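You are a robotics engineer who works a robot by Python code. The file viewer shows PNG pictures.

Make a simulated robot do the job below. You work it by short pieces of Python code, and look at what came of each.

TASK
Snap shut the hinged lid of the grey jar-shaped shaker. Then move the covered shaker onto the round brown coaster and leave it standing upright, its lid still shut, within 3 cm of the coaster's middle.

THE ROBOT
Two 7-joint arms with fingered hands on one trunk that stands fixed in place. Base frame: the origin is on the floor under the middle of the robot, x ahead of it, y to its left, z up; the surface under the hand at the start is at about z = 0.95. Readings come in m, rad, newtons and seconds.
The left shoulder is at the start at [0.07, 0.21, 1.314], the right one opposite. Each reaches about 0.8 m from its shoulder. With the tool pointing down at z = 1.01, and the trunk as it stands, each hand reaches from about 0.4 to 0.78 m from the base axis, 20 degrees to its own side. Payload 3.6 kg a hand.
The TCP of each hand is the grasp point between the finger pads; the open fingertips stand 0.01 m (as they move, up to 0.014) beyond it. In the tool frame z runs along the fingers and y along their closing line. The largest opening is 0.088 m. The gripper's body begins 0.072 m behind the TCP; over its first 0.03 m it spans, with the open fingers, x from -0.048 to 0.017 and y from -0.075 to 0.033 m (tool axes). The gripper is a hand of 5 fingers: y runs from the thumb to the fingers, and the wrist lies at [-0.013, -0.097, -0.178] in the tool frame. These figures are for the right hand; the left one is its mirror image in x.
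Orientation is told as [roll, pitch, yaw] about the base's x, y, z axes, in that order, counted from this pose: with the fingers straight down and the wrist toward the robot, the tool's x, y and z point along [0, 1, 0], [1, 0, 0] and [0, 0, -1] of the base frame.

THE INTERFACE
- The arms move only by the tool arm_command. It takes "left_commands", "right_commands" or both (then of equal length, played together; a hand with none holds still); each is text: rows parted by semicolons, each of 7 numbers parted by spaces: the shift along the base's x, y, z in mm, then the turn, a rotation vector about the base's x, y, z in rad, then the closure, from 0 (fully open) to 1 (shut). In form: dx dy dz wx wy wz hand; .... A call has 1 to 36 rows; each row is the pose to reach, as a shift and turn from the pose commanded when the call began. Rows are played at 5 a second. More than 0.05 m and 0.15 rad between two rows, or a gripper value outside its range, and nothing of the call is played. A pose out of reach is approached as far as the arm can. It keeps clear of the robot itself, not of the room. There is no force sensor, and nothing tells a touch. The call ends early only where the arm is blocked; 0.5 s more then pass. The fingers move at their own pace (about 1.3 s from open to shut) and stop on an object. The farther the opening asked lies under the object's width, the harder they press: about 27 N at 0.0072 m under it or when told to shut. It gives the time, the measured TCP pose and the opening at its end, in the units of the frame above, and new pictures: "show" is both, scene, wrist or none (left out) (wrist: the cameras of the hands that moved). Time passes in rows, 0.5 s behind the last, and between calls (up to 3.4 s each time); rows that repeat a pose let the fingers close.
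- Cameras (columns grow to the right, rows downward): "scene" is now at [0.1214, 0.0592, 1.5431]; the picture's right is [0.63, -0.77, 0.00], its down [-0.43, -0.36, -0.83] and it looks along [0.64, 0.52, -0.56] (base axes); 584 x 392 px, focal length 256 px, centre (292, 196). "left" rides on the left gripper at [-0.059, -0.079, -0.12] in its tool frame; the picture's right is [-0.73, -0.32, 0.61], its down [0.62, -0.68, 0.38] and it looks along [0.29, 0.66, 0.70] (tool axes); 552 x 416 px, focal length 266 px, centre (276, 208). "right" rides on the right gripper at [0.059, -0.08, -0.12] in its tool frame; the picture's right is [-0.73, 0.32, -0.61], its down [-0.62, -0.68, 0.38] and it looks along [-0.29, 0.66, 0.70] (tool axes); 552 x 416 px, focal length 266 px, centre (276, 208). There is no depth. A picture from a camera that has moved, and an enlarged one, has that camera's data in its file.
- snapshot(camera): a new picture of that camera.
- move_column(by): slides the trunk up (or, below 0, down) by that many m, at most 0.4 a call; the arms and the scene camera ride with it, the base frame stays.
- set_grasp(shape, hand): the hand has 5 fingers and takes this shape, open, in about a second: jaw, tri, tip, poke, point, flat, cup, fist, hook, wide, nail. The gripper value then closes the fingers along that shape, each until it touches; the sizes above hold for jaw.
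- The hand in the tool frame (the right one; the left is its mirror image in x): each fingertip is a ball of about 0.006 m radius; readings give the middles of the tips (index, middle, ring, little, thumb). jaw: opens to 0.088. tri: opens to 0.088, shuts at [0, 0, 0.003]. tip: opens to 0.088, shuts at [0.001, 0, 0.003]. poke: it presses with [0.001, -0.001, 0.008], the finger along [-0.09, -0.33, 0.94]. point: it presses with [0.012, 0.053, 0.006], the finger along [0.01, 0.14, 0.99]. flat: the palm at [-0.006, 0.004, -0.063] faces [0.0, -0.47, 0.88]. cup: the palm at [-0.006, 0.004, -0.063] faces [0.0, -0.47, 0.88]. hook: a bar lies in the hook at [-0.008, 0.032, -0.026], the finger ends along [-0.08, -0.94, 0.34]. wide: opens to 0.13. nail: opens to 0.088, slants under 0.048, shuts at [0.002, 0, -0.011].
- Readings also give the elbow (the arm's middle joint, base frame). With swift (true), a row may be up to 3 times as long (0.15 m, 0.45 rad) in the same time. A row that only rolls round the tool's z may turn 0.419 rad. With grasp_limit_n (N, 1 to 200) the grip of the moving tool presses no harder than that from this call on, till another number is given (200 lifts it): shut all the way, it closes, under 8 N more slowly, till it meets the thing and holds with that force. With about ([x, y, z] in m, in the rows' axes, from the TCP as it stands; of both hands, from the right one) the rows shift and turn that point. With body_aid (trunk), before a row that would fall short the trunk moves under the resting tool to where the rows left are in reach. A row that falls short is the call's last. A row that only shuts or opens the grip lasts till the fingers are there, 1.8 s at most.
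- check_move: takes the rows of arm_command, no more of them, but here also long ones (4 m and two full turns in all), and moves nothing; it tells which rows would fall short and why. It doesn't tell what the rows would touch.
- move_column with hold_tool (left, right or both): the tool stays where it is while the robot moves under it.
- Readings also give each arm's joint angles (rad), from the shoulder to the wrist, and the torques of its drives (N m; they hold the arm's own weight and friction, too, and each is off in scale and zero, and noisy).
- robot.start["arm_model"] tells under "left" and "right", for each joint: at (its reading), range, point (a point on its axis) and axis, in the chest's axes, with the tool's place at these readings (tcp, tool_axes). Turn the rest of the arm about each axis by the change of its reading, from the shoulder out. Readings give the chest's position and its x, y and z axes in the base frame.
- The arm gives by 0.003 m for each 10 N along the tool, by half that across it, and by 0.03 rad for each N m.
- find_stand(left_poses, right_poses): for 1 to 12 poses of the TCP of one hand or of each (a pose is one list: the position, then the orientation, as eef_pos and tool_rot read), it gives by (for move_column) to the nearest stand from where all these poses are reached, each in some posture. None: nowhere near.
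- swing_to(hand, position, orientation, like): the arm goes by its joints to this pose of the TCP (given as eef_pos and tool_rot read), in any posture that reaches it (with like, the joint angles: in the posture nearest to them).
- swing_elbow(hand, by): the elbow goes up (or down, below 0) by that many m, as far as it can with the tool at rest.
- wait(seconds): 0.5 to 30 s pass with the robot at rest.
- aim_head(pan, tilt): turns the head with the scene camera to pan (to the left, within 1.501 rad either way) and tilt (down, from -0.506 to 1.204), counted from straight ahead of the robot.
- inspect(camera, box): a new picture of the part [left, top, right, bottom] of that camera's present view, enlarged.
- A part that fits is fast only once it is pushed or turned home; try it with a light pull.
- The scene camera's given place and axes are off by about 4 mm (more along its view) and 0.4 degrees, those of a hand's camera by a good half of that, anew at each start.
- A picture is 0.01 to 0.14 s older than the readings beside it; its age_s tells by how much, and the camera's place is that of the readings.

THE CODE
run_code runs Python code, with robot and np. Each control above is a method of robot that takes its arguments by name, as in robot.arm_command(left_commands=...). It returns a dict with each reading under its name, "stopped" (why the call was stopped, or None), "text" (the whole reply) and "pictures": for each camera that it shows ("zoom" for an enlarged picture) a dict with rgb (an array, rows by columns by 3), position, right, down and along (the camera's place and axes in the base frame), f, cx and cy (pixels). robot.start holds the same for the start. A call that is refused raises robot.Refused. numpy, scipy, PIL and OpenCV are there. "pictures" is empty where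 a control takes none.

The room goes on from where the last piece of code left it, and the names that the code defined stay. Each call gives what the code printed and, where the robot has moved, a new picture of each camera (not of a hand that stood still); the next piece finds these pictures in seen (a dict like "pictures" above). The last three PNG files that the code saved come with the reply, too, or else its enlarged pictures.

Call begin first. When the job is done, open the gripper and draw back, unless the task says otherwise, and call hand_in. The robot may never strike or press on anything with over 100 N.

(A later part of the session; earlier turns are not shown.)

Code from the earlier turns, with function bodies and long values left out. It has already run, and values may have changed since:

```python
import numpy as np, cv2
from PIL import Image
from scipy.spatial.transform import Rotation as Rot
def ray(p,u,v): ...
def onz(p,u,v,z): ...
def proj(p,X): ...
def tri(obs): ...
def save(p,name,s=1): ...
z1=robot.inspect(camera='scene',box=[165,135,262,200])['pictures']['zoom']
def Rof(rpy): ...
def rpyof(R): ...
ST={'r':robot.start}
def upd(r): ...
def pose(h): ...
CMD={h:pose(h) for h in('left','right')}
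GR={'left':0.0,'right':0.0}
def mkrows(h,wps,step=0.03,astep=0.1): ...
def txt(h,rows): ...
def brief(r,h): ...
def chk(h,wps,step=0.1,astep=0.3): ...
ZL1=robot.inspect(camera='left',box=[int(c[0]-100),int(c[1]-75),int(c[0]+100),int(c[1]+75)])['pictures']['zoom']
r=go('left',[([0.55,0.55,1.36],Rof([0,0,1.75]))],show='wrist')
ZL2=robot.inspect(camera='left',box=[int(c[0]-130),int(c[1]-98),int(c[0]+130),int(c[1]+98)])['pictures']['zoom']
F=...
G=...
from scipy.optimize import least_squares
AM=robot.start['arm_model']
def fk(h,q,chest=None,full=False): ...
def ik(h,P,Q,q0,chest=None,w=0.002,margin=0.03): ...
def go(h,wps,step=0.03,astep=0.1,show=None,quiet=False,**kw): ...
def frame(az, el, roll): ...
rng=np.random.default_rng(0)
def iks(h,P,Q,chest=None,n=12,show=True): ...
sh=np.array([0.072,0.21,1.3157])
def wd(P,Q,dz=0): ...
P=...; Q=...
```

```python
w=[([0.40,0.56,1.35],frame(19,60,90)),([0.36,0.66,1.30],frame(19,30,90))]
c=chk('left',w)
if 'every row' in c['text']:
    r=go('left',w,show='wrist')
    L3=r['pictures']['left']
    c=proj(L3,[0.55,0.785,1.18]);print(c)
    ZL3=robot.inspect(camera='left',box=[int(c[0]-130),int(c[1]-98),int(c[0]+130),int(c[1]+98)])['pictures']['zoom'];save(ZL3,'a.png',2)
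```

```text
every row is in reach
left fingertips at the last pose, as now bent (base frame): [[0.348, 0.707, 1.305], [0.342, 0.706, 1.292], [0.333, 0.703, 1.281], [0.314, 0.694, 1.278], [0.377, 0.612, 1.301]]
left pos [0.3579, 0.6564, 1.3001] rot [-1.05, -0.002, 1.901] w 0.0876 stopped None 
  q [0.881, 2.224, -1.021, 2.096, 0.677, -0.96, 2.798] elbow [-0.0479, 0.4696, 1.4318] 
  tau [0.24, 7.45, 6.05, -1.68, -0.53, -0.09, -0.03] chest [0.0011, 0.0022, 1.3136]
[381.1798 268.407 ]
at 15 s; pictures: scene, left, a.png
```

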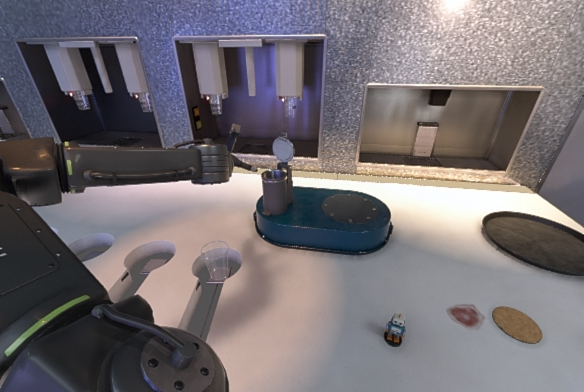

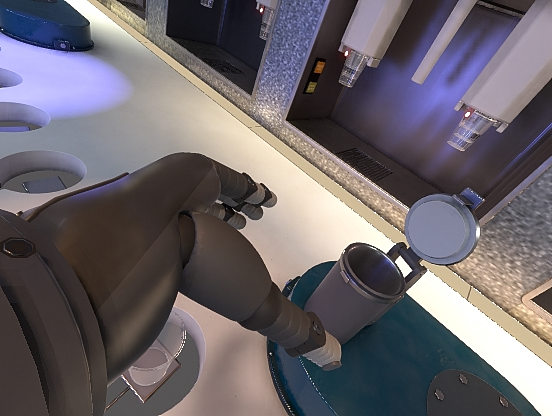

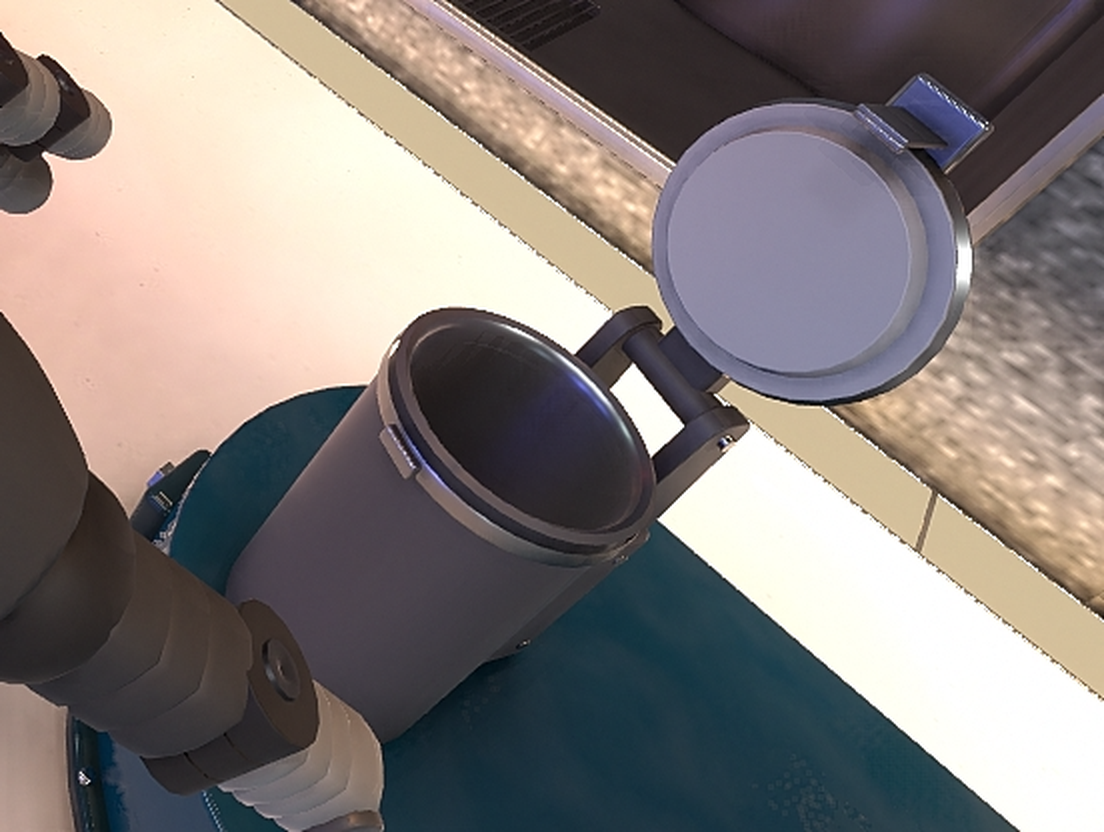

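```python
r=upd(robot.swing_elbow(hand='left',by=-0.2));brief(r,'left')
w=[([0.40,0.68,1.33],frame(10,50,70))]
c=chk('left',w)
if 'every row' in c['text']:
    r=go('left',w,show='wrist')
    L4=r['pictures']['left']
    c=proj(L4,[0.55,0.785,1.18]);print(c)
    ZL4=robot.inspect(camera='left',box=[int(c[0]-130),int(c[1]-98),int(c[0]+130),int(c[1]+98)])['pictures']['zoom'];save(ZL4,'a.png',2)
```

```text
left pos [0.3577, 0.6582, 1.299] rot [-1.052, -0.004, 1.901] w 0.0876 stopped None 
  q [2.265, 2.065, -1.766, 2.098, 0.525, -1.4, 2.131] elbow [-0.0177, 0.4918, 1.2306] 
  tau [1.39, -8.56, 5.39, 1.19, -0.6, 0.35, -0.1] chest [0.0017, 0.0028, 1.3143]
every row is in reach
left fingertips at the last pose, as now bent (base frame): [[0.409, 0.726, 1.344], [0.399, 0.73, 1.335], [0.387, 0.733, 1.328], [0.367, 0.732, 1.332], [0.395, 0.631, 1.319]]
left pos [0.3992, 0.6783, 1.3301] rot [-0.672, -0.222, 1.473] w 0.0876 stopped None 
  q [1.941, 1.85, -1.415, 1.77, 0.859, -1.26, 1.459] elbow [0.0163, 0.513, 1.2936] 
  tau [1.72, -6.05, 6.09, 0.74, -0.41, 0.54, -0.02] chest [0.0026, 0.0026, 1.3104]
[360.2856 249.3823]
at 19 s; pictures: scene, left, a.png
```

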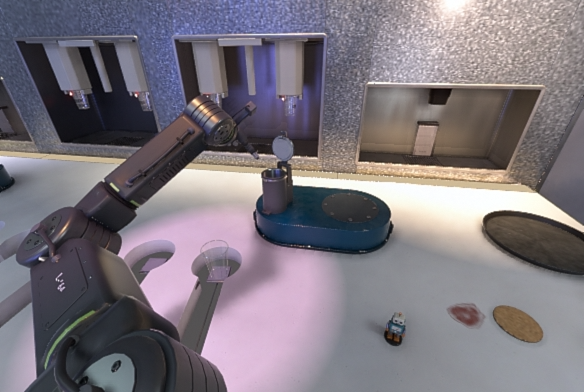

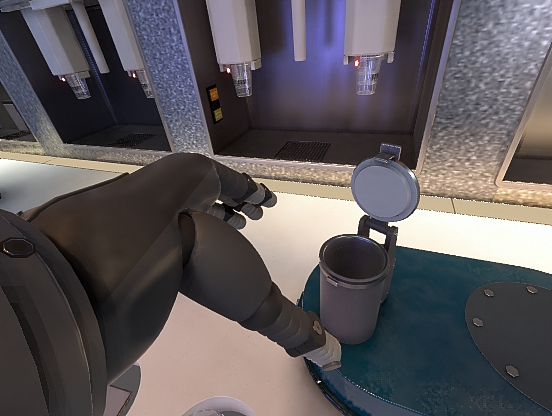

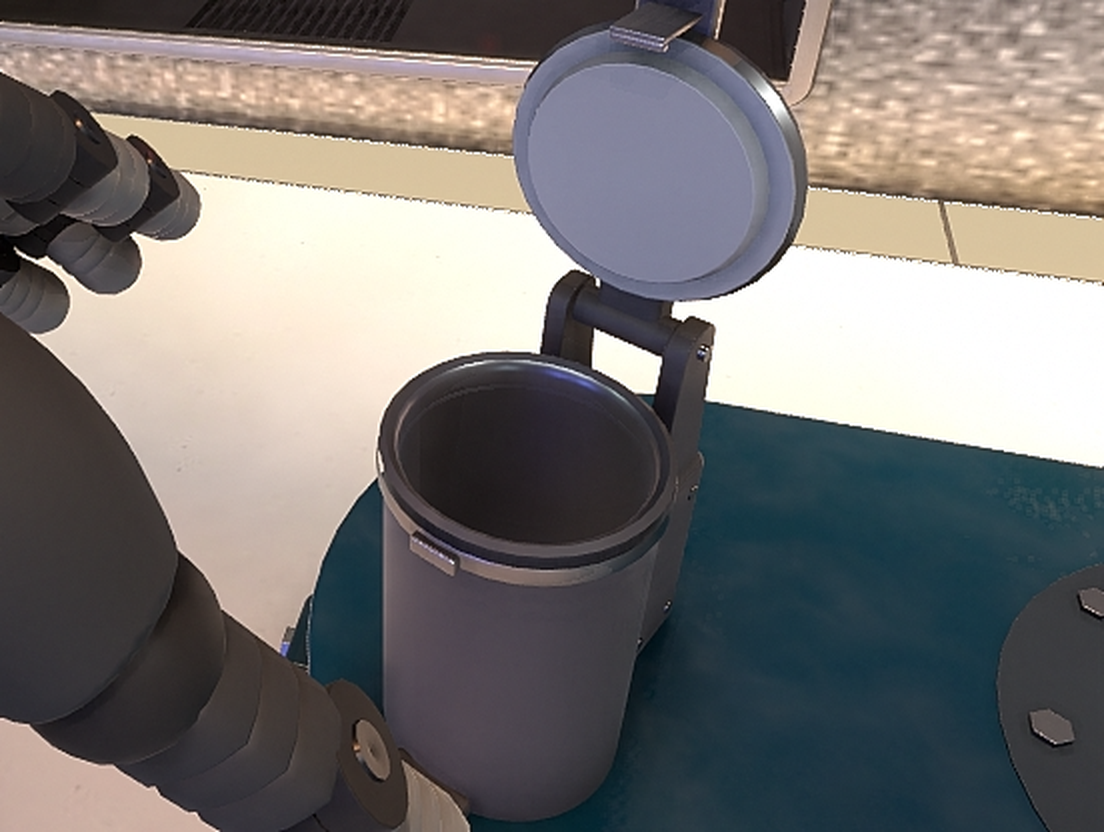

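```python
views={'z1':z1,'1':ZL1,'2':ZL2,'3':ZL3,'4':ZL4}
OB={'pin':{'z1':(637,97),'1':(565,220),'2':(660,276),'3':(727,443),'4':(704,353)},
'catch':{'z1':(335,311),'1':(516,512),'2':(482,528),'3':(397,451),'4':(434,554)},
'r1':{'z1':(661,342),'1':(670,347),'2':(726,409)},
'r2':{'z1':(703,308),'1':(673,301),'2':(757,360),'4':(693,489)},
'r3':{'z1':(694,529),'1':(750,427),'2':(782,483),'4':(640,644)},
'r4':{'z1':(732,493),'1':(751,383),'2':(813,439),'3':(524,644),'4':(668,607)},
'foot':{'z1':(427,703),'1':(697,648),'2':(627,649)},
'tabL':{'1':(261,45),'2':(401,18),'3':(921,75)},'tabR':{'1':(309,11),'2':(446,17),'3':(993,126)},
'hookL':{'1':(273,111),'2':(384,109),'3':(855,110),'4':(611,35)},'hookR':{'1':(312,91),'2':(418,112),'3':(900,152),'4':(663,49)},
'plug':{'1':(396,162),'2':(498,182),'3':(788,251),'4':(641,172)}}
def adj(p,d):
    A=np.stack([p['right'],p['down'],p['along']],1)
    B=A@Rot.from_rotvec(d[3:]).as_matrix()
    q=dict(p);q['position']=p['position']+A@d[:3];q['right'],q['down'],q['along']=B.T;return q
names=list(OB);vn=list(views)
X0=np.array([tri([(views[v],a/2,b/2) for v,(a,b) in OB[n].items()])[0] for n in names])
def unpack(x):
    X=x[:3*len(names)].reshape(-1,3);y=x[3*len(names):].reshape(-1,6)
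    V={v:adj(views[v],y[2+i]+(y[0] if v=='z1' else y[1])) for i,v in enumerate(vn)}
    return X,y,V
def res(x):
    X,y,V=unpack(x);e=[]
    for n,P in zip(names,X):
        for v,uv in OB[n].items(): e+=list((proj(V[v],P)*2-uv)/2.0)
    e+=list(y[0]/[.003,.003,.006,.005,.005,.005])+list(y[1]/[.002,.002,.003,.003,.003,.003])
    for k in y[2:]: e+=list(k/[.001,.001,.001,.002,.002,.002])
    return np.array(e)
s=least_squares(res,np.r_[X0.ravel(),np.zeros(6*(2+len(vn)))],x_scale=0.001)
X,y,V=unpack(s.x);print(s.cost,len(s.fun));print(y)
PT=dict(zip(names,X))
for n,a in zip(names,X0): print(n,PT[n],a)
```

```text
14.270688088187583 136
[[ 0.0012  0.001   0.0042 -0.0023  0.0005 -0.0028]
 [-0.0002 -0.0018  0.0003  0.0011 -0.0009  0.001 ]
 [ 0.0001  0.0001  0.0001 -0.0004  0.0001 -0.0005]
 [-0.0001 -0.0001  0.0001  0.0008 -0.0005  0.0001]
 [ 0.0005  0.0004  0.0002 -0.0008  0.0007  0.0002]
 [-0.0002  0.0001 -0.     -0.0008 -0.0007  0.0005]
 [-0.0003 -0.0009 -0.0003  0.0013  0.     -0.0003]]
pin [0.6022 0.7792 1.1937] [0.5979 0.7736 1.1979]
catch [0.4916 0.7661 1.1728] [0.4887 0.7605 1.1775]
r1 [0.5915 0.7725 1.1224] [0.5878 0.7678 1.1278]
r2 [0.6137 0.7817 1.122 ] [0.609  0.7756 1.1277]
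r3 [0.5913 0.7723 1.0588] [0.5869 0.7666 1.0653]
r4 [0.6132 0.7812 1.0583] [0.6085 0.7752 1.0649]
foot [0.4905 0.7646 1.0499] [0.4882 0.7606 1.055 ]
tabL [0.5902 0.8144 1.3151] [0.5882 0.8114 1.3151]
tabR [0.5984 0.793  1.3156] [0.5964 0.7902 1.3157]
hookL [0.5683 0.8019 1.3054] [0.5662 0.7986 1.3053]
hookR [0.575  0.7882 1.304 ] [0.5729 0.785  1.3038]
plug [0.5808 0.7958 1.26  ] [0.5787 0.7923 1.2603]
at 19 s; pictures: none, as the robot has not moved
```

```python
from PIL import ImageDraw
az=np.radians(21.0);U=np.array([np.cos(az),np.sin(az),0]);W=np.array([-np.sin(az),np.cos(az),0]);Z=np.array([0,0,1.])
rimpts={'4':[(379,445),(676,478),(510,352),(430,372),(620,384),(655,418)],'3':[(450,308),(655,490),(520,322),(600,380),(405,335)],'2':[(441,450),(575,320),(480,362),(525,329),(452,497)],'1':[(421,440),(555,291),(450,365),(500,312),(440,485)]}
def rr(x):
    return [np.linalg.norm(onz(V[v],a/2,b/2,x[2])[:2]-x[:2])-x[3] for v in rimpts for a,b in rimpts[v]]
s=least_squares(rr,[0.533,0.781,1.18,0.04]);print('rim',s.x,np.abs(s.fun).max())
C0=np.array([s.x[0],s.x[1],0])
for n in names: d=PT[n]-C0;print(n,np.array([d@U,d@W,d[2]]))
def circ(c,a,b,r): t=np.linspace(0,2*np.pi,60)[:,None];return c+r*(np.cos(t)*a+np.sin(t)*b)
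def overlay(p,curves,name=None,s=2):
    im=Image.fromarray(np.asarray(p['rgb']).astype(np.uint8));im=im.resize((im.width*s,im.height*s),Image.LANCZOS);d=ImageDraw.Draw(im)
    cols=['red','lime','yellow','cyan','magenta','orange']
    for i,c in enumerate(curves):
        uv=proj(p,np.atleast_2d(c))*s
        if len(uv)==1: d.ellipse([uv[0,0]-3,uv[0,1]-3,uv[0,0]+3,uv[0,1]+3],outline=cols[i%6])
        else: d.line([tuple(x) for x in uv],fill=cols[i%6],width=1)
    if name: im.save(name)
    return im
cur=[circ(C0+Z*s.x[2],U,W,s.x[3]),circ(C0+Z*1.042,U,W,0.039),circ(C0+Z*1.26+U*0.059,Z,W,0.040)]
overlay(V['2'],cur,'a.png');overlay(V['4'],cur,'b.png');overlay(V['z1'],cur,'c.png')
```

```text
rim [0.5347 0.7818 1.1838 0.0437] 0.002296408797232717
pin [ 0.0621 -0.0266  1.1937]
catch [-0.0459  0.0008  1.1728]
r1 [ 0.0497 -0.0291  1.1224]
r2 [ 0.0737 -0.0285  1.122 ]
r3 [ 0.0494 -0.0292  1.0588]
r4 [ 0.0731 -0.0287  1.0583]
foot [-0.0474 -0.0002  1.0499]
tabL [0.0636 0.0105 1.3151]
tabR [ 0.0635 -0.0124  1.3156]
hookL [0.0386 0.0067 1.3054]
hookR [ 0.0399 -0.0085  1.304 ]
plug [ 0.0481 -0.0034  1.26  ]
at 19 s; pictures: a.png, b.png, c.png
```

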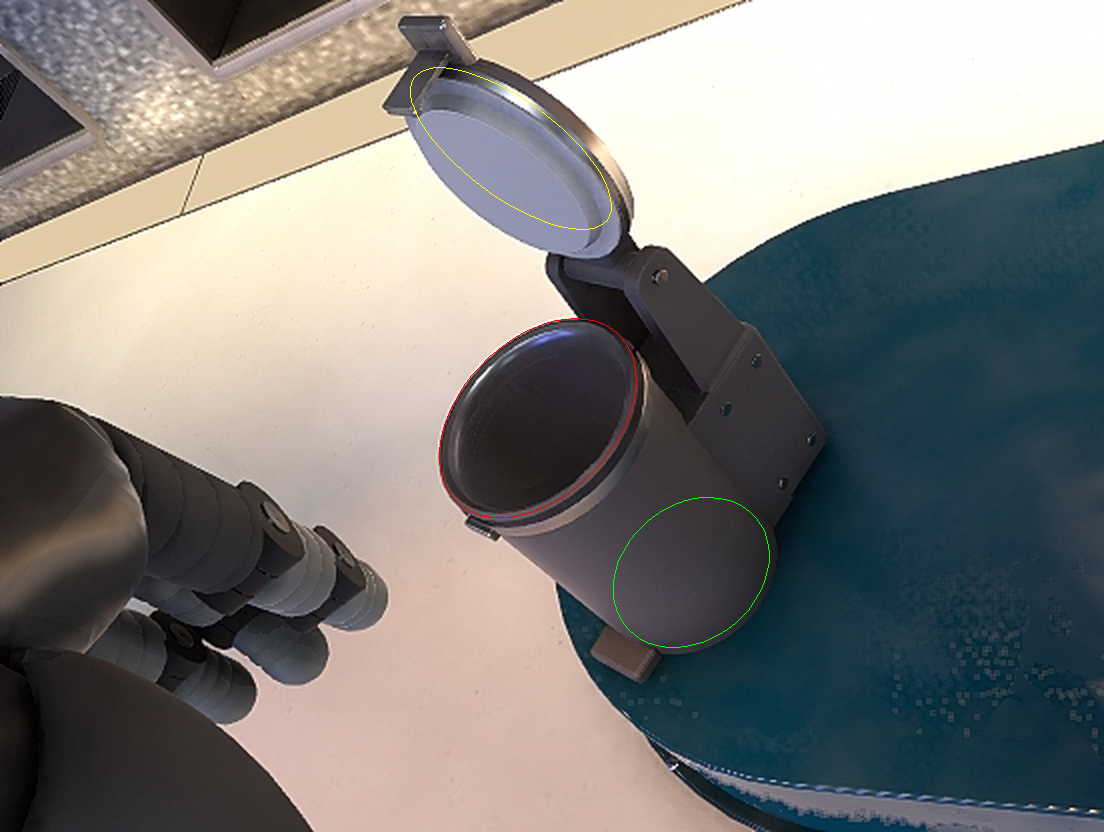

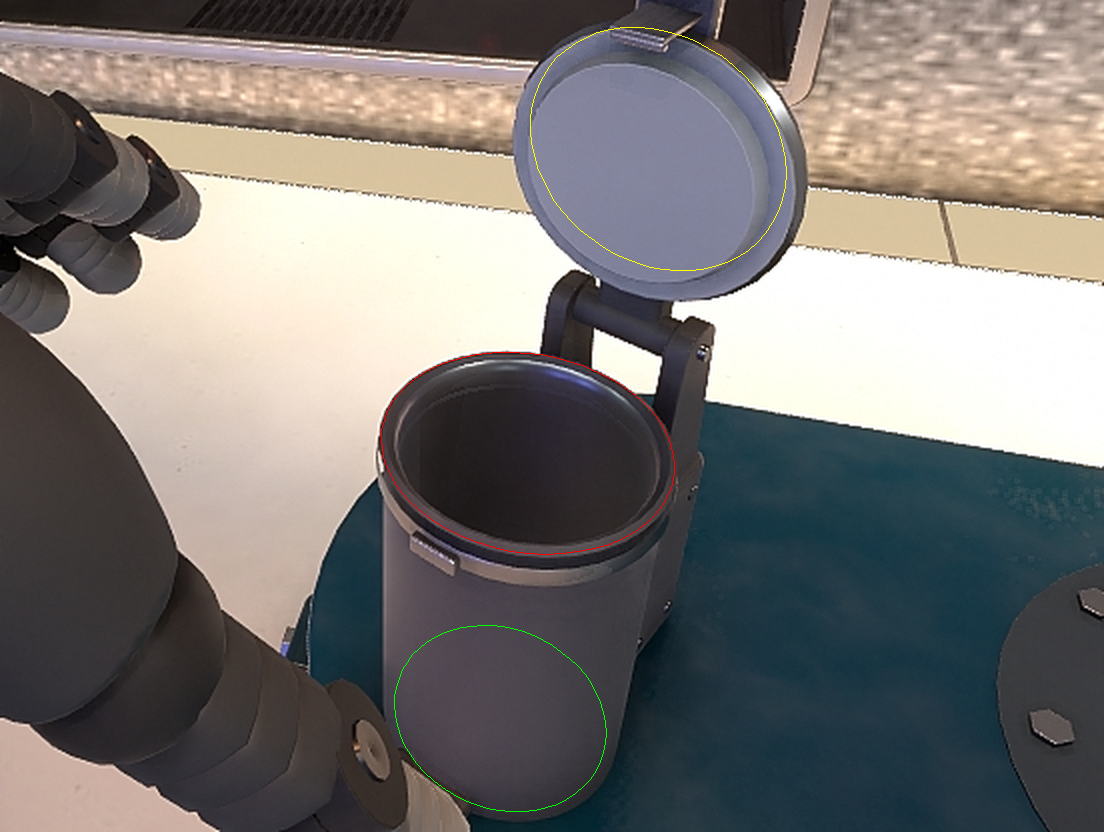

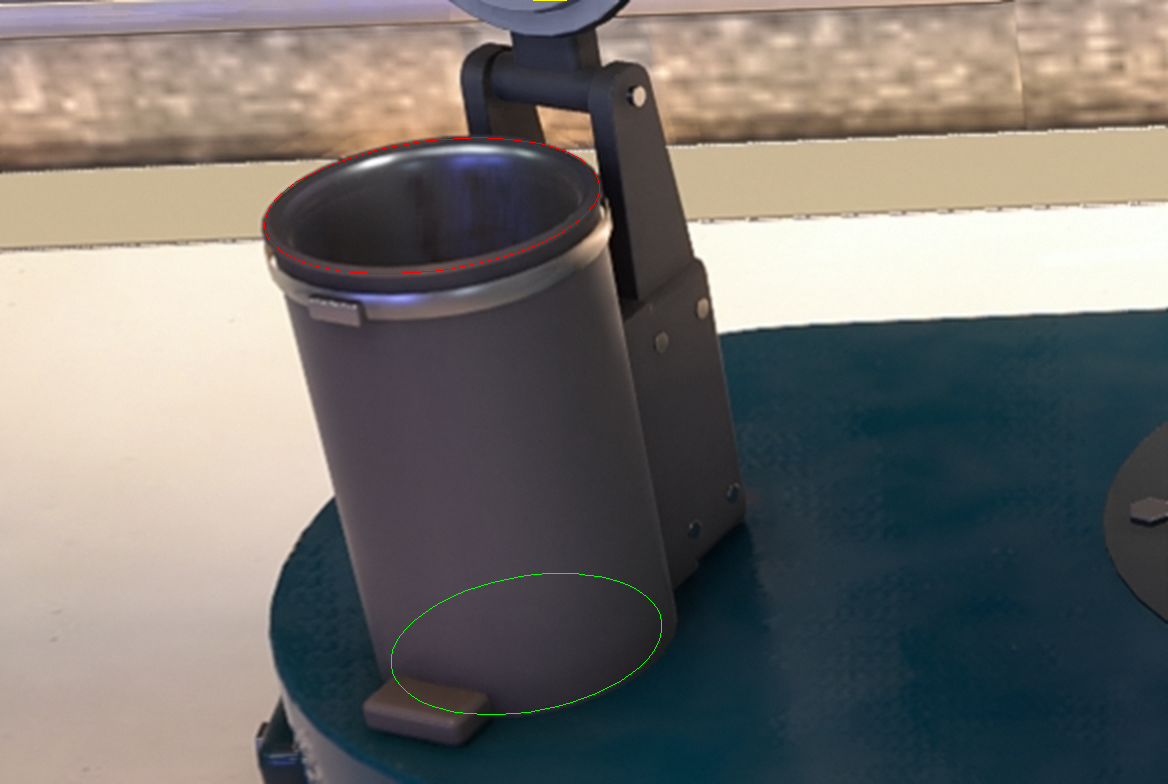

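```python
def SP(u,w,z): return C0+U*u+W*w+Z*z
def loc(P): d=np.array(P)-C0; return np.array([d@U,d@W,d[2]])
MID=np.array([0.0087,0.0498,0.0026])
QL=frame(40,55,0)
def tcp(tip,Q,off=MID): return np.array(tip)-Q@off
def tips(h='left'):
    p,Q=pose(h); return np.array([loc(p+Q@np.array(t)) for t in ST['r'][h+'_fingertips']])
for t in [SP(0.03,-0.005,1.345),SP(0.086,-0.005,1.34),SP(0.086,-0.005,1.303),SP(-0.025,-0.005,1.205)]:
    P=tcp(t,QL);print(wd(P,QL)[1],ik('left',P,QL,np.array(ST['r']['left_joint angles'])))
    print(np.array([loc(P+QL@np.array(f)) for f in ST['r']['left_fingertips']]))
w=[(tcp(SP(-0.02,-0.02,1.36),QL),QL),(tcp(SP(0.03,-0.005,1.345),QL),QL)]
c=chk('left',w+[(tcp(SP(0.086,-0.005,1.34),QL),QL),(tcp(SP(0.086,-0.005,1.303),QL),QL),(tcp(SP(-0.025,-0.005,1.205),QL),QL)])
```

```text
0.5485886242067085 (array([ 1.8389,  1.4148, -1.5325,  1.0249,  0.9832, -0.6596,  0.4677]), np.float64(6.338974613692336e-05), np.float64(0.00036918132493676044))
[[ 0.0334 -0.0186  1.3445]
 [ 0.03   -0.005   1.345 ]
 [ 0.0233  0.0077  1.3478]
 [ 0.0094  0.0168  1.3595]
 [-0.0446 -0.0403  1.2887]]
0.595020094242688 (array([ 1.7425,  1.0883, -1.3524,  0.4531,  1.2002, -0.5456,  0.0692]), np.float64(0.00034203345086612736), np.float64(0.0012047124628626555))
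[[ 0.0894 -0.0186  1.3395]
 [ 0.086  -0.005   1.34  ]
 [ 0.0793  0.0077  1.3428]
 [ 0.0654  0.0168  1.3545]
 [ 0.0114 -0.0403  1.2837]]
0.5907079213511692 (array([ 1.6609,  1.1475, -1.4265,  0.5512,  1.2023, -0.4717,  0.2013]), np.float64(0.0002490391323278074), np.float64(0.0009537419519877689))
[[ 0.0894 -0.0186  1.3025]
 [ 0.086  -0.005   1.303 ]
 [ 0.0793  0.0077  1.3058]
 [ 0.0654  0.0168  1.3175]
 [ 0.0114 -0.0403  1.2467]]
0.4976863000621932 (array([ 1.644 ,  1.6678, -1.7694,  1.3857,  0.4924, -0.447 ,  1.1867]), np.float64(2.3043819210836794e-05), np.float64(0.00013833878251783845))
[[-0.0216 -0.0186  1.2045]
 [-0.025  -0.005   1.205 ]
 [-0.0317  0.0077  1.2078]
 [-0.0456  0.0168  1.2195]
 [-0.0996 -0.0403  1.1487]]
every row is in reach
left fingertips at the last pose, as now bent (base frame): [[0.521, 0.756, 1.206], [0.513, 0.768, 1.206], [0.503, 0.777, 1.209], [0.486, 0.78, 1.22], [0.455, 0.708, 1.15]]
at 19 s; pictures: scene
```

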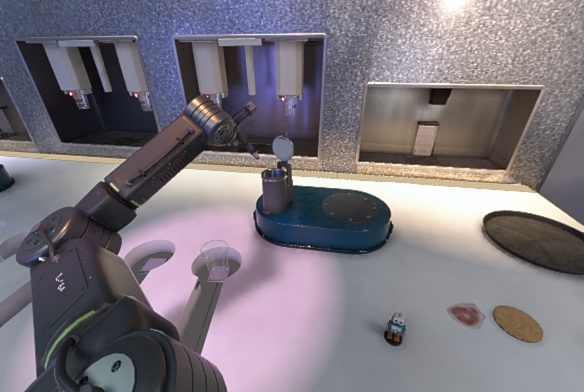

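```python
QL=frame(41,53,0)
w=[(tcp(SP(-0.02,-0.01,1.36),QL),QL),(tcp(SP(0.04,0.004,1.338),QL),QL)]
r=go('left',w,step=0.02,show='wrist');print(tips())
def zoom(cam,P,hw=60,name=None,s=2):
    p=robot.snapshot(camera=cam)['pictures'][cam];c=proj(p,P);H,Wd=p['rgb'].shape[:2];hh=hw*H/Wd
    c=np.clip(c,[hw,hh],[Wd-hw,H-hh])
    z=robot.inspect(camera=cam,box=[int(c[0]-hw),int(c[1]-hh),int(c[0]+hw),int(c[1]+hh)])['pictures']['zoom']
    if name: save(z,name,s)
    return z
za=zoom('scene',SP(0.03,0,1.25),70,'a.png');zb=zoom('left',SP(0.05,0,1.29),150,'b.png')
```

```text
left pos [0.5445, 0.7657, 1.3107] rot [-0.002, -0.644, 0.708] w 0.0876 stopped None 
  q [1.74, 1.4, -1.447, 0.981, 0.955, -0.599, 0.48] elbow [0.1466, 0.5077, 1.325] 
  tau [7.1, -2.93, 5.21, 1.44, -0.23, 0.73, 0.03] chest [0.0039, 0.0026, 1.3095]
[[ 0.043  -0.0101  1.338 ]
 [ 0.0395  0.0035  1.3385]
 [ 0.0326  0.0161  1.3412]
 [ 0.0183  0.025   1.3526]
 [-0.033  -0.0319  1.2796]]
at 22 s; pictures: scene, left, a.png, b.png
```

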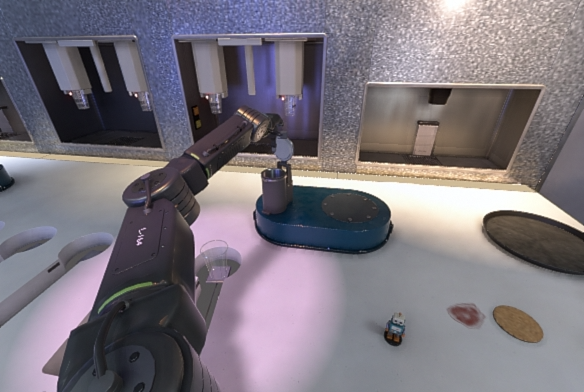

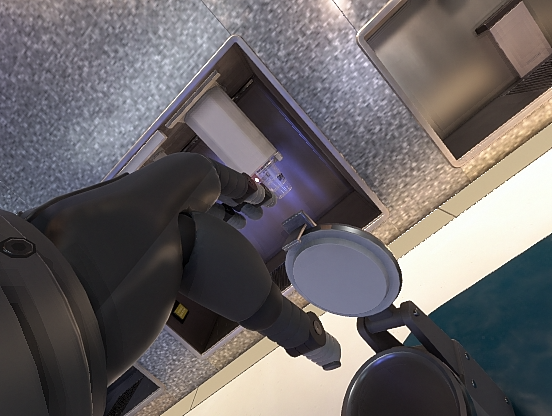

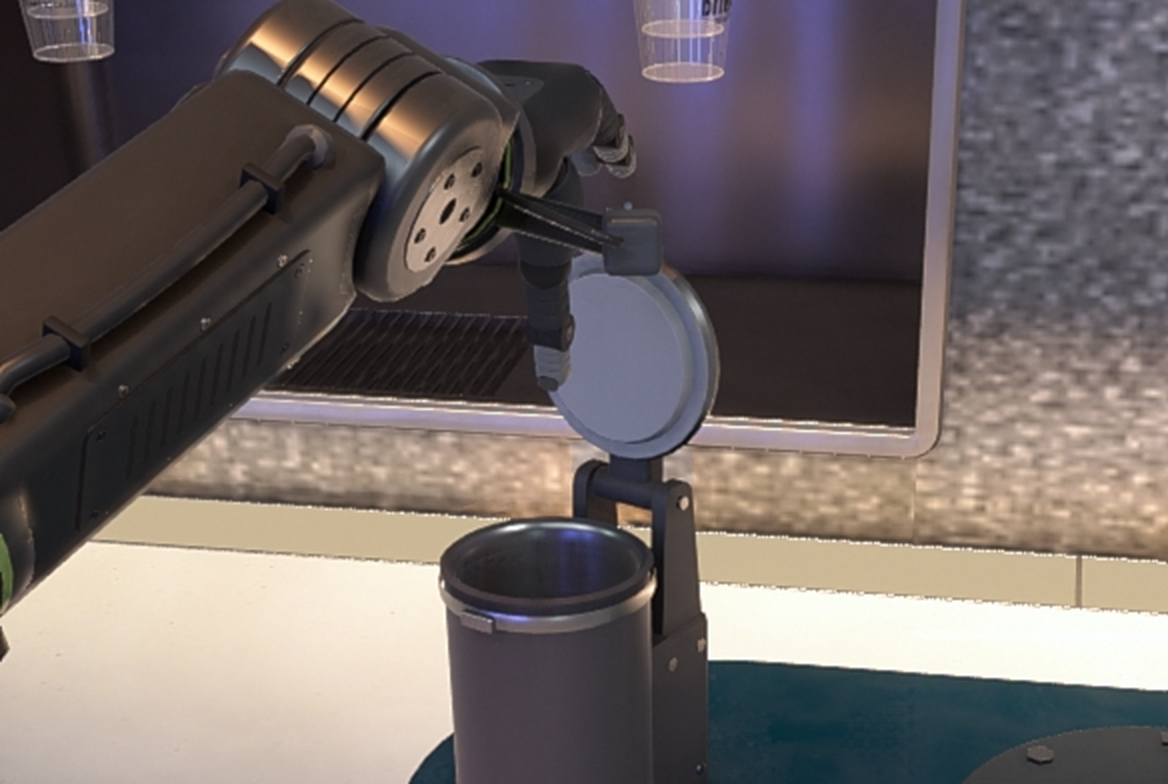

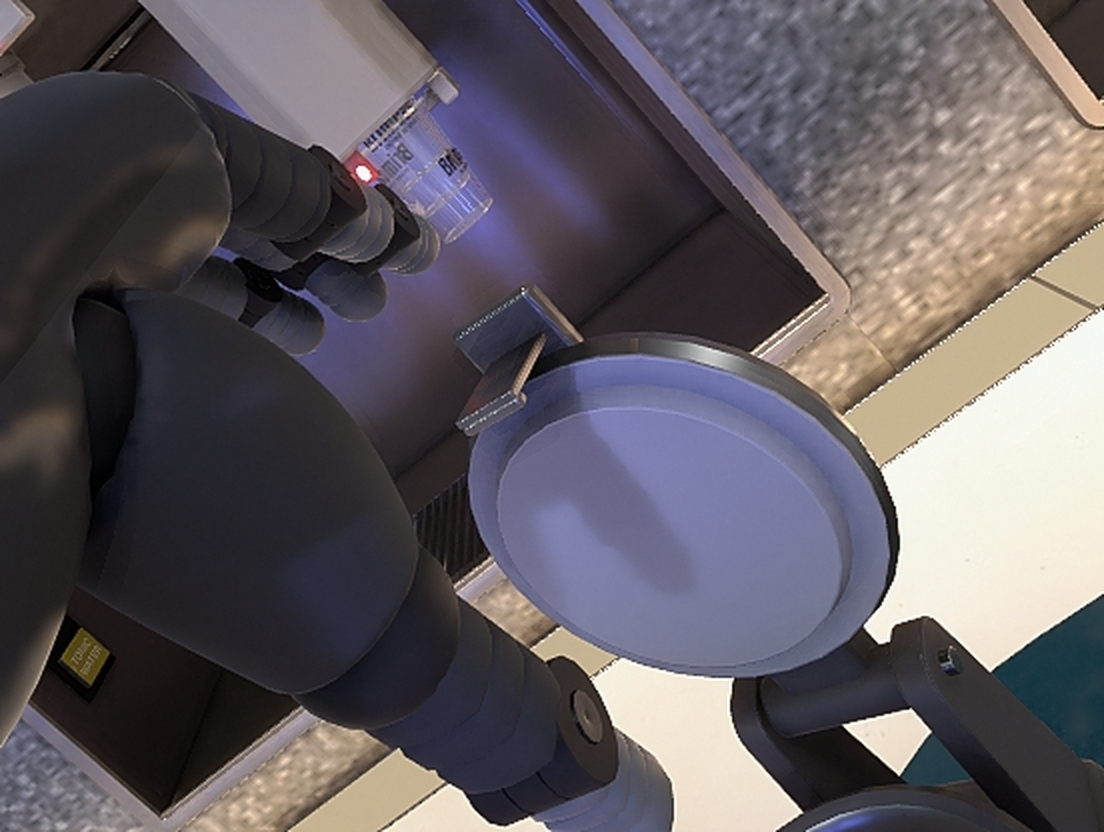

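```python
zb2=adj(zb,y[1])
for n in ('tabR','tabL','pin','hookR'): print(n,proj(zb2,PT[n])*2)
r=go('left',[(tcp(SP(0.085,0.004,1.335),QL),QL),(tcp(SP(0.085,0.004,1.318),QL),QL)],step=0.01,show='wrist');print(tips())
za=zoom('scene',SP(0.03,0,1.25),70,'a.png');zb=zoom('left',SP(0.05,0,1.29),150,'b.png')
```

```text
tabR [533.1221 276.8298]
tabL [460.8819 329.2584]
pin [954.5853 654.3888]
hookR [526.2562 393.5062]
left pos [0.5873, 0.7829, 1.2909] rot [-0.002, -0.645, 0.708] w 0.0876 stopped None 
  q [1.682, 1.164, -1.405, 0.567, 1.162, -0.466, 0.211] elbow [0.2174, 0.4822, 1.3313] 
  tau [10.3, -2.2, 3.77, 1.03, 0.03, 0.65, -0.06] chest [0.0039, 0.0026, 1.3095]
[[ 0.0891 -0.0094  1.3182]
 [ 0.0856  0.0042  1.3187]
 [ 0.0787  0.0168  1.3214]
 [ 0.0643  0.0257  1.3328]
 [ 0.0131 -0.0312  1.2597]]
at 25 s; pictures: scene, left, a.png, b.png
```

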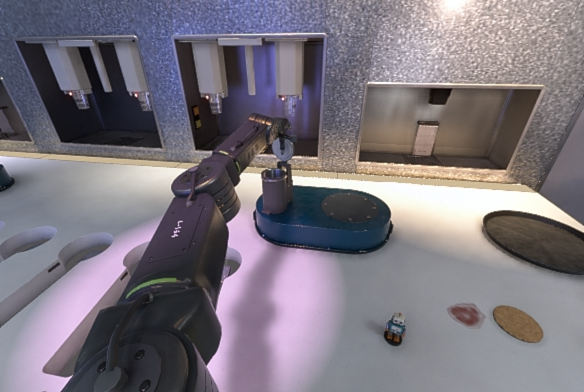

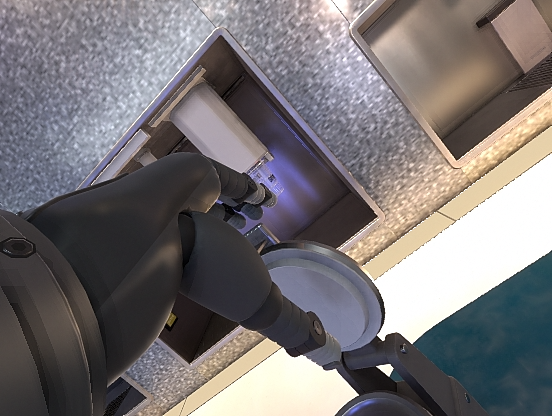

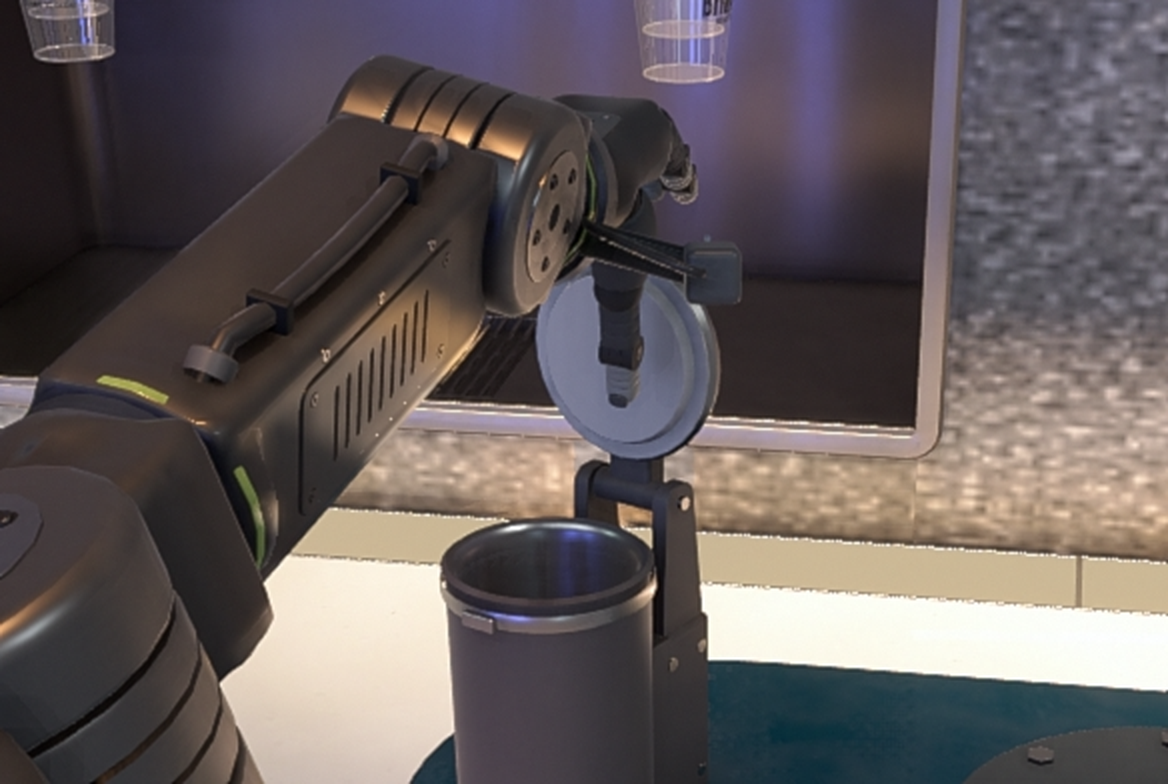

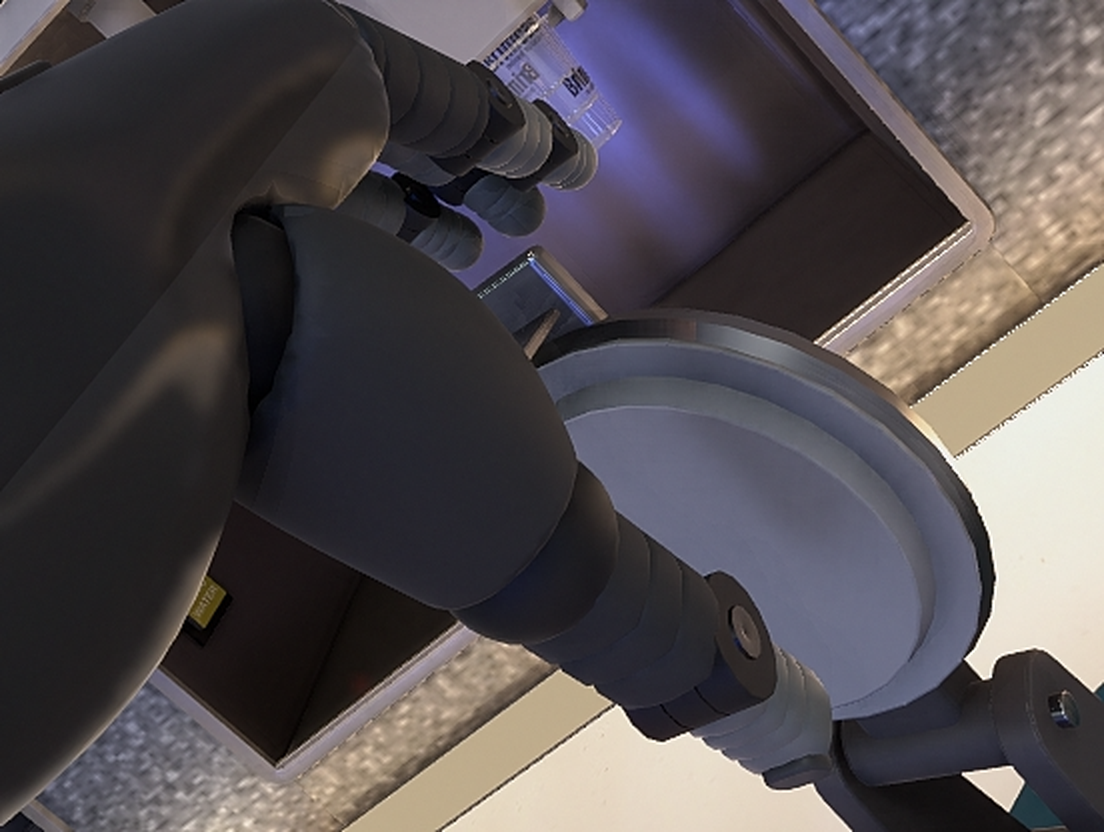

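```python
def arc(th,r,off,w=0.003):
    t=np.radians(th); return SP(0.062-r*np.cos(t)+off*np.sin(t),w,1.194+r*np.sin(t)+off*np.cos(t))
w=[(tcp(arc(90,0.108,0.023),QL),QL)]+[(tcp(arc(t,0.108,o),QL),QL) for t,o in ((88,0.018),(84,0.015),(78,0.014),(72,0.013),(65,0.012))]
r=go('left',w,step=0.005,show='wrist');print(tips())
za=zoom('scene',SP(0.03,0,1.2),80,'a.png');zb=zoom('left',SP(0.03,0,1.27),170,'b.png')
```

```text
left pos [0.5311, 0.7615, 1.2712] rot [-0.002, -0.645, 0.708] w 0.0877 stopped None 
  q [1.625, 1.489, -1.473, 1.112, 0.845, -0.527, 0.688] elbow [0.1211, 0.5163, 1.3158] 
  tau [6.45, -1.21, 5.8, 0.82, -0.28, 0.65, 0.02] chest [0.0034, 0.0026, 1.3119]
[[ 0.029  -0.0092  1.2985]
 [ 0.0254  0.0044  1.299 ]
 [ 0.0201  0.018   1.3014]
 [ 0.0042  0.0258  1.3131]
 [-0.047  -0.031   1.24  ]]
at 30 s; pictures: scene, left, a.png, b.png
```

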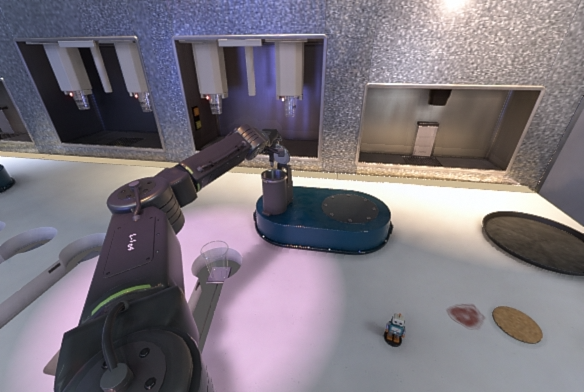

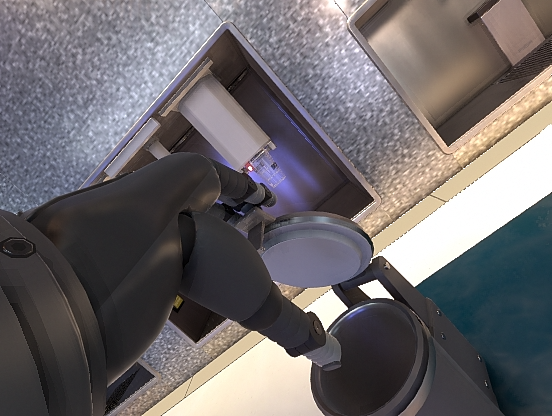

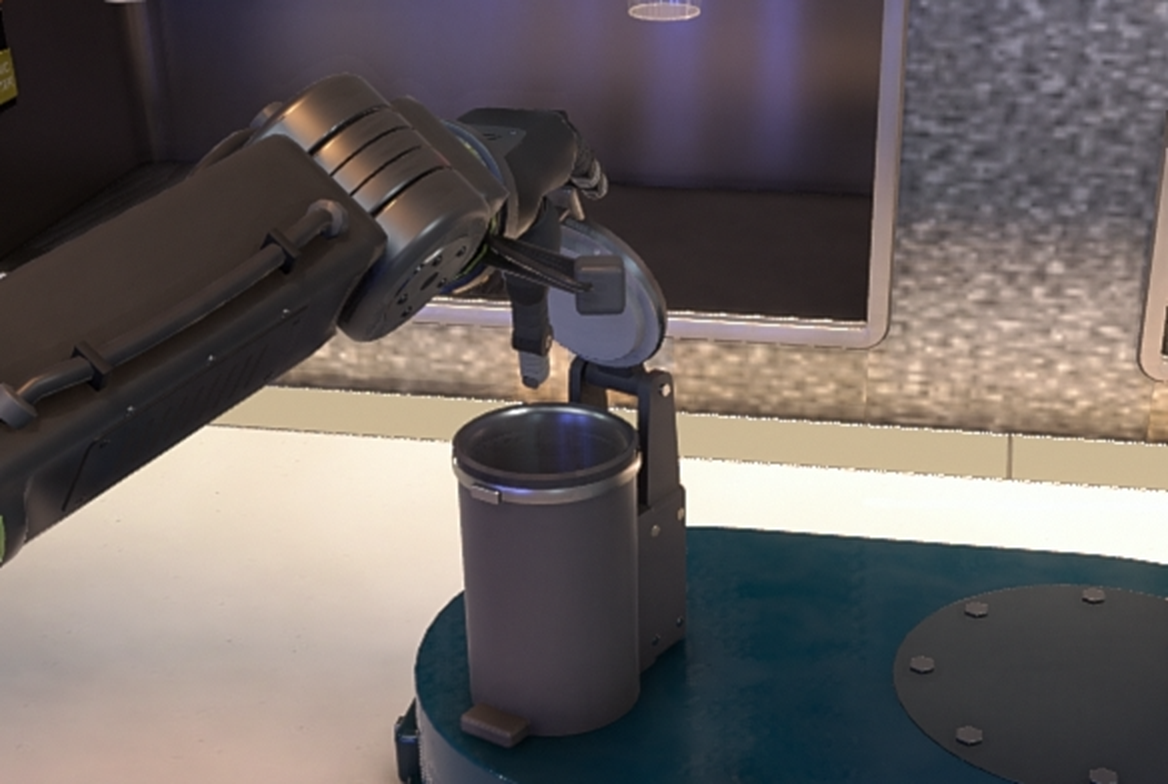

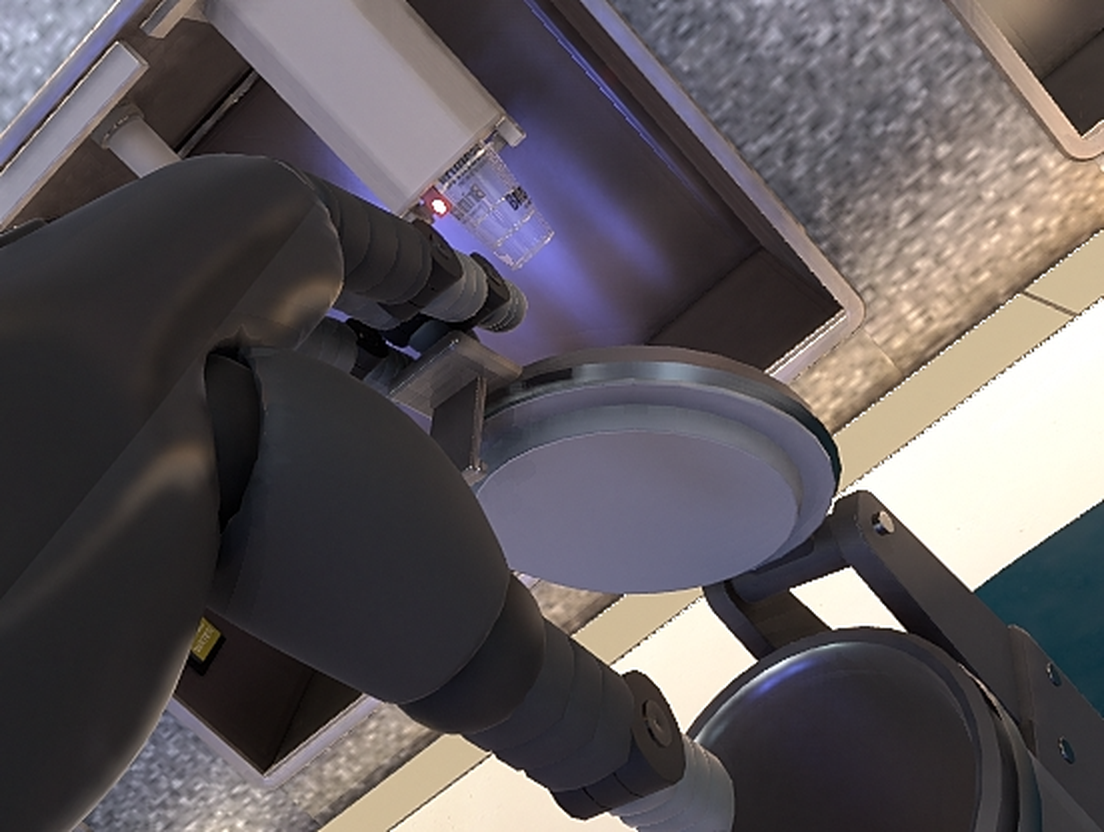

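```python
w=[(tcp(arc(t,rr_,0.012),QL),QL) for t,rr_ in ((58,0.107),(50,0.106),(42,0.104),(34,0.102),(25,0.10))]
r=go('left',w,step=0.005,show='wrist');print(tips())
za=zoom('scene',SP(0.0,0,1.17),70,'a.png');zb=zoom('left',SP(0.0,0,1.22),150,'b.png')
```

```text
left pos [0.4859, 0.7424, 1.2196] rot [-0.002, -0.645, 0.708] w 0.0877 stopped None 
  q [1.536, 1.684, -1.553, 1.398, 0.59, -0.49, 1.052] elbow [0.065, 0.5186, 1.3134] 
  tau [4.39, -0.28, 6.26, 0.3, -0.31, 0.28, 0.02] chest [0.0017, 0.0026, 1.3095]
[[-0.0201 -0.0109  1.2469]
 [-0.0236  0.0027  1.2474]
 [-0.029   0.0163  1.2498]
 [-0.0448  0.0242  1.2615]
 [-0.096  -0.0327  1.1884]]
at 33 s; pictures: scene, left, a.png, b.png
```

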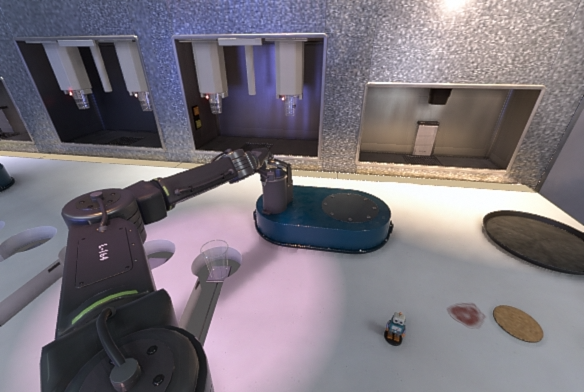

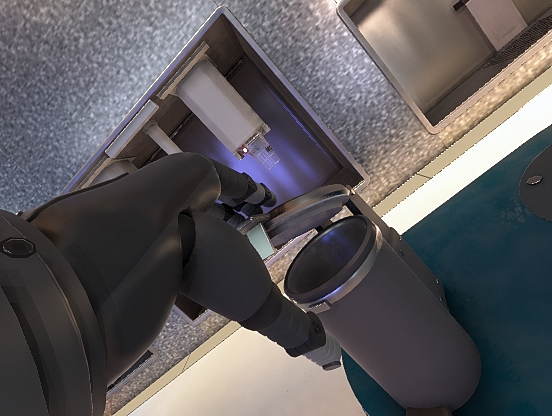

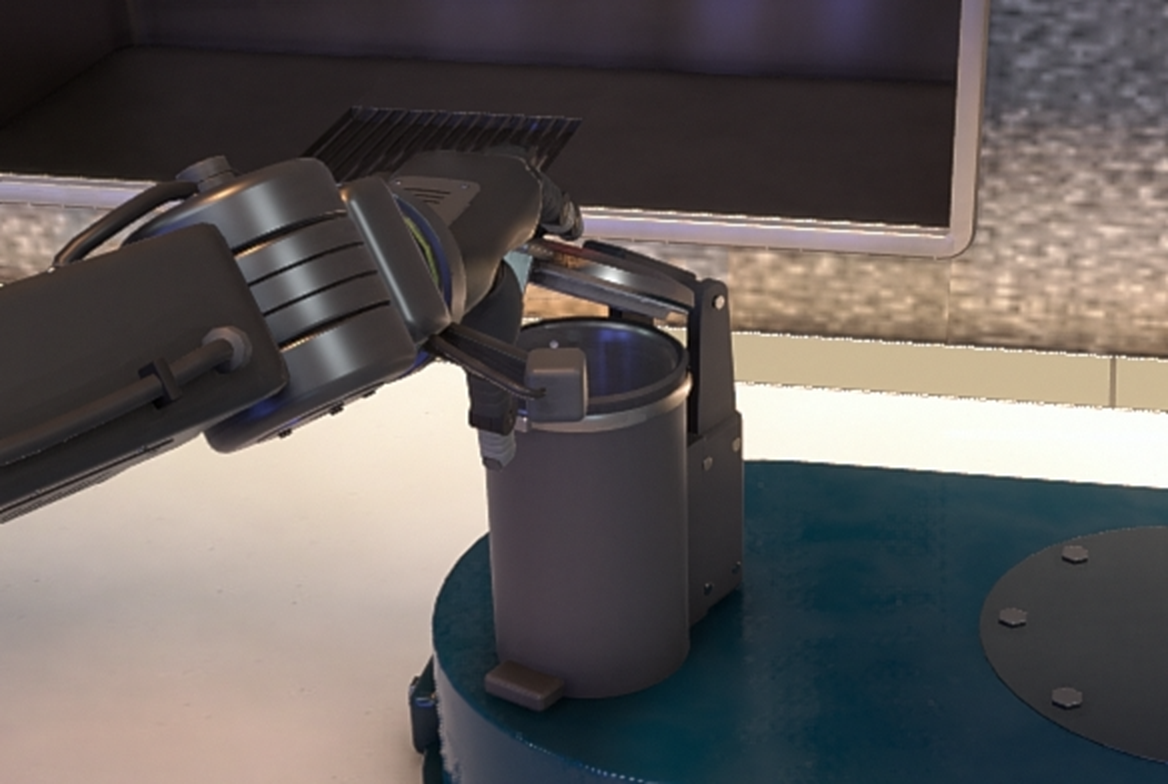

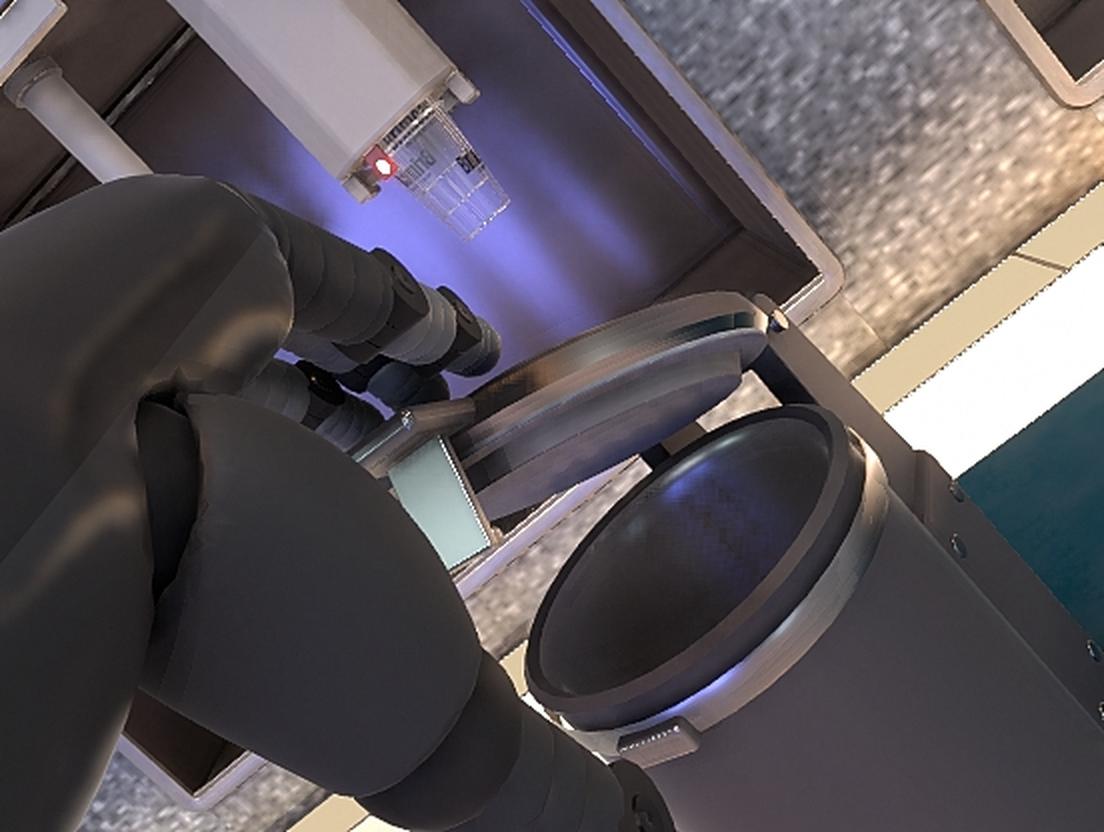

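```python
w=[(tcp(arc(t,rr_,0.012),QL),QL) for t,rr_ in ((18,0.098),(12,0.096),(6,0.094))]
r=go('left',w,step=0.004,show='wrist');print(tips());print(r['left_fingertips'])
za=zoom('scene',SP(0.0,0,1.17),70,'a.png');zb=zoom('left',SP(-0.02,0,1.19),110,'b.png')
```

```text
left pos [0.4792, 0.7389, 1.1903] rot [-0.002, -0.646, 0.709] w 0.0877 stopped None 
  q [1.515, 1.702, -1.635, 1.424, 0.426, -0.449, 1.257] elbow [0.0597, 0.5164, 1.3069] 
  tau [3.99, -0.34, 6.54, -0.56, -0.26, 0.27, -0.01] chest [0.0016, 0.0026, 1.3095]
[[-0.0276 -0.0117  1.2177]
 [-0.0312  0.0019  1.2182]
 [-0.0365  0.0155  1.2205]
 [-0.0524  0.0233  1.2322]
 [-0.1035 -0.0336  1.1591]]
[[-0.0053, 0.0485, 0.0023], [0.0087, 0.0498, 0.0026], [0.0233, 0.0508, 0.0004], [0.036, 0.048, -0.0164], [-0.0004, -0.0497, 0.0016]]
at 36 s; pictures: scene, left, a.png, b.png
```

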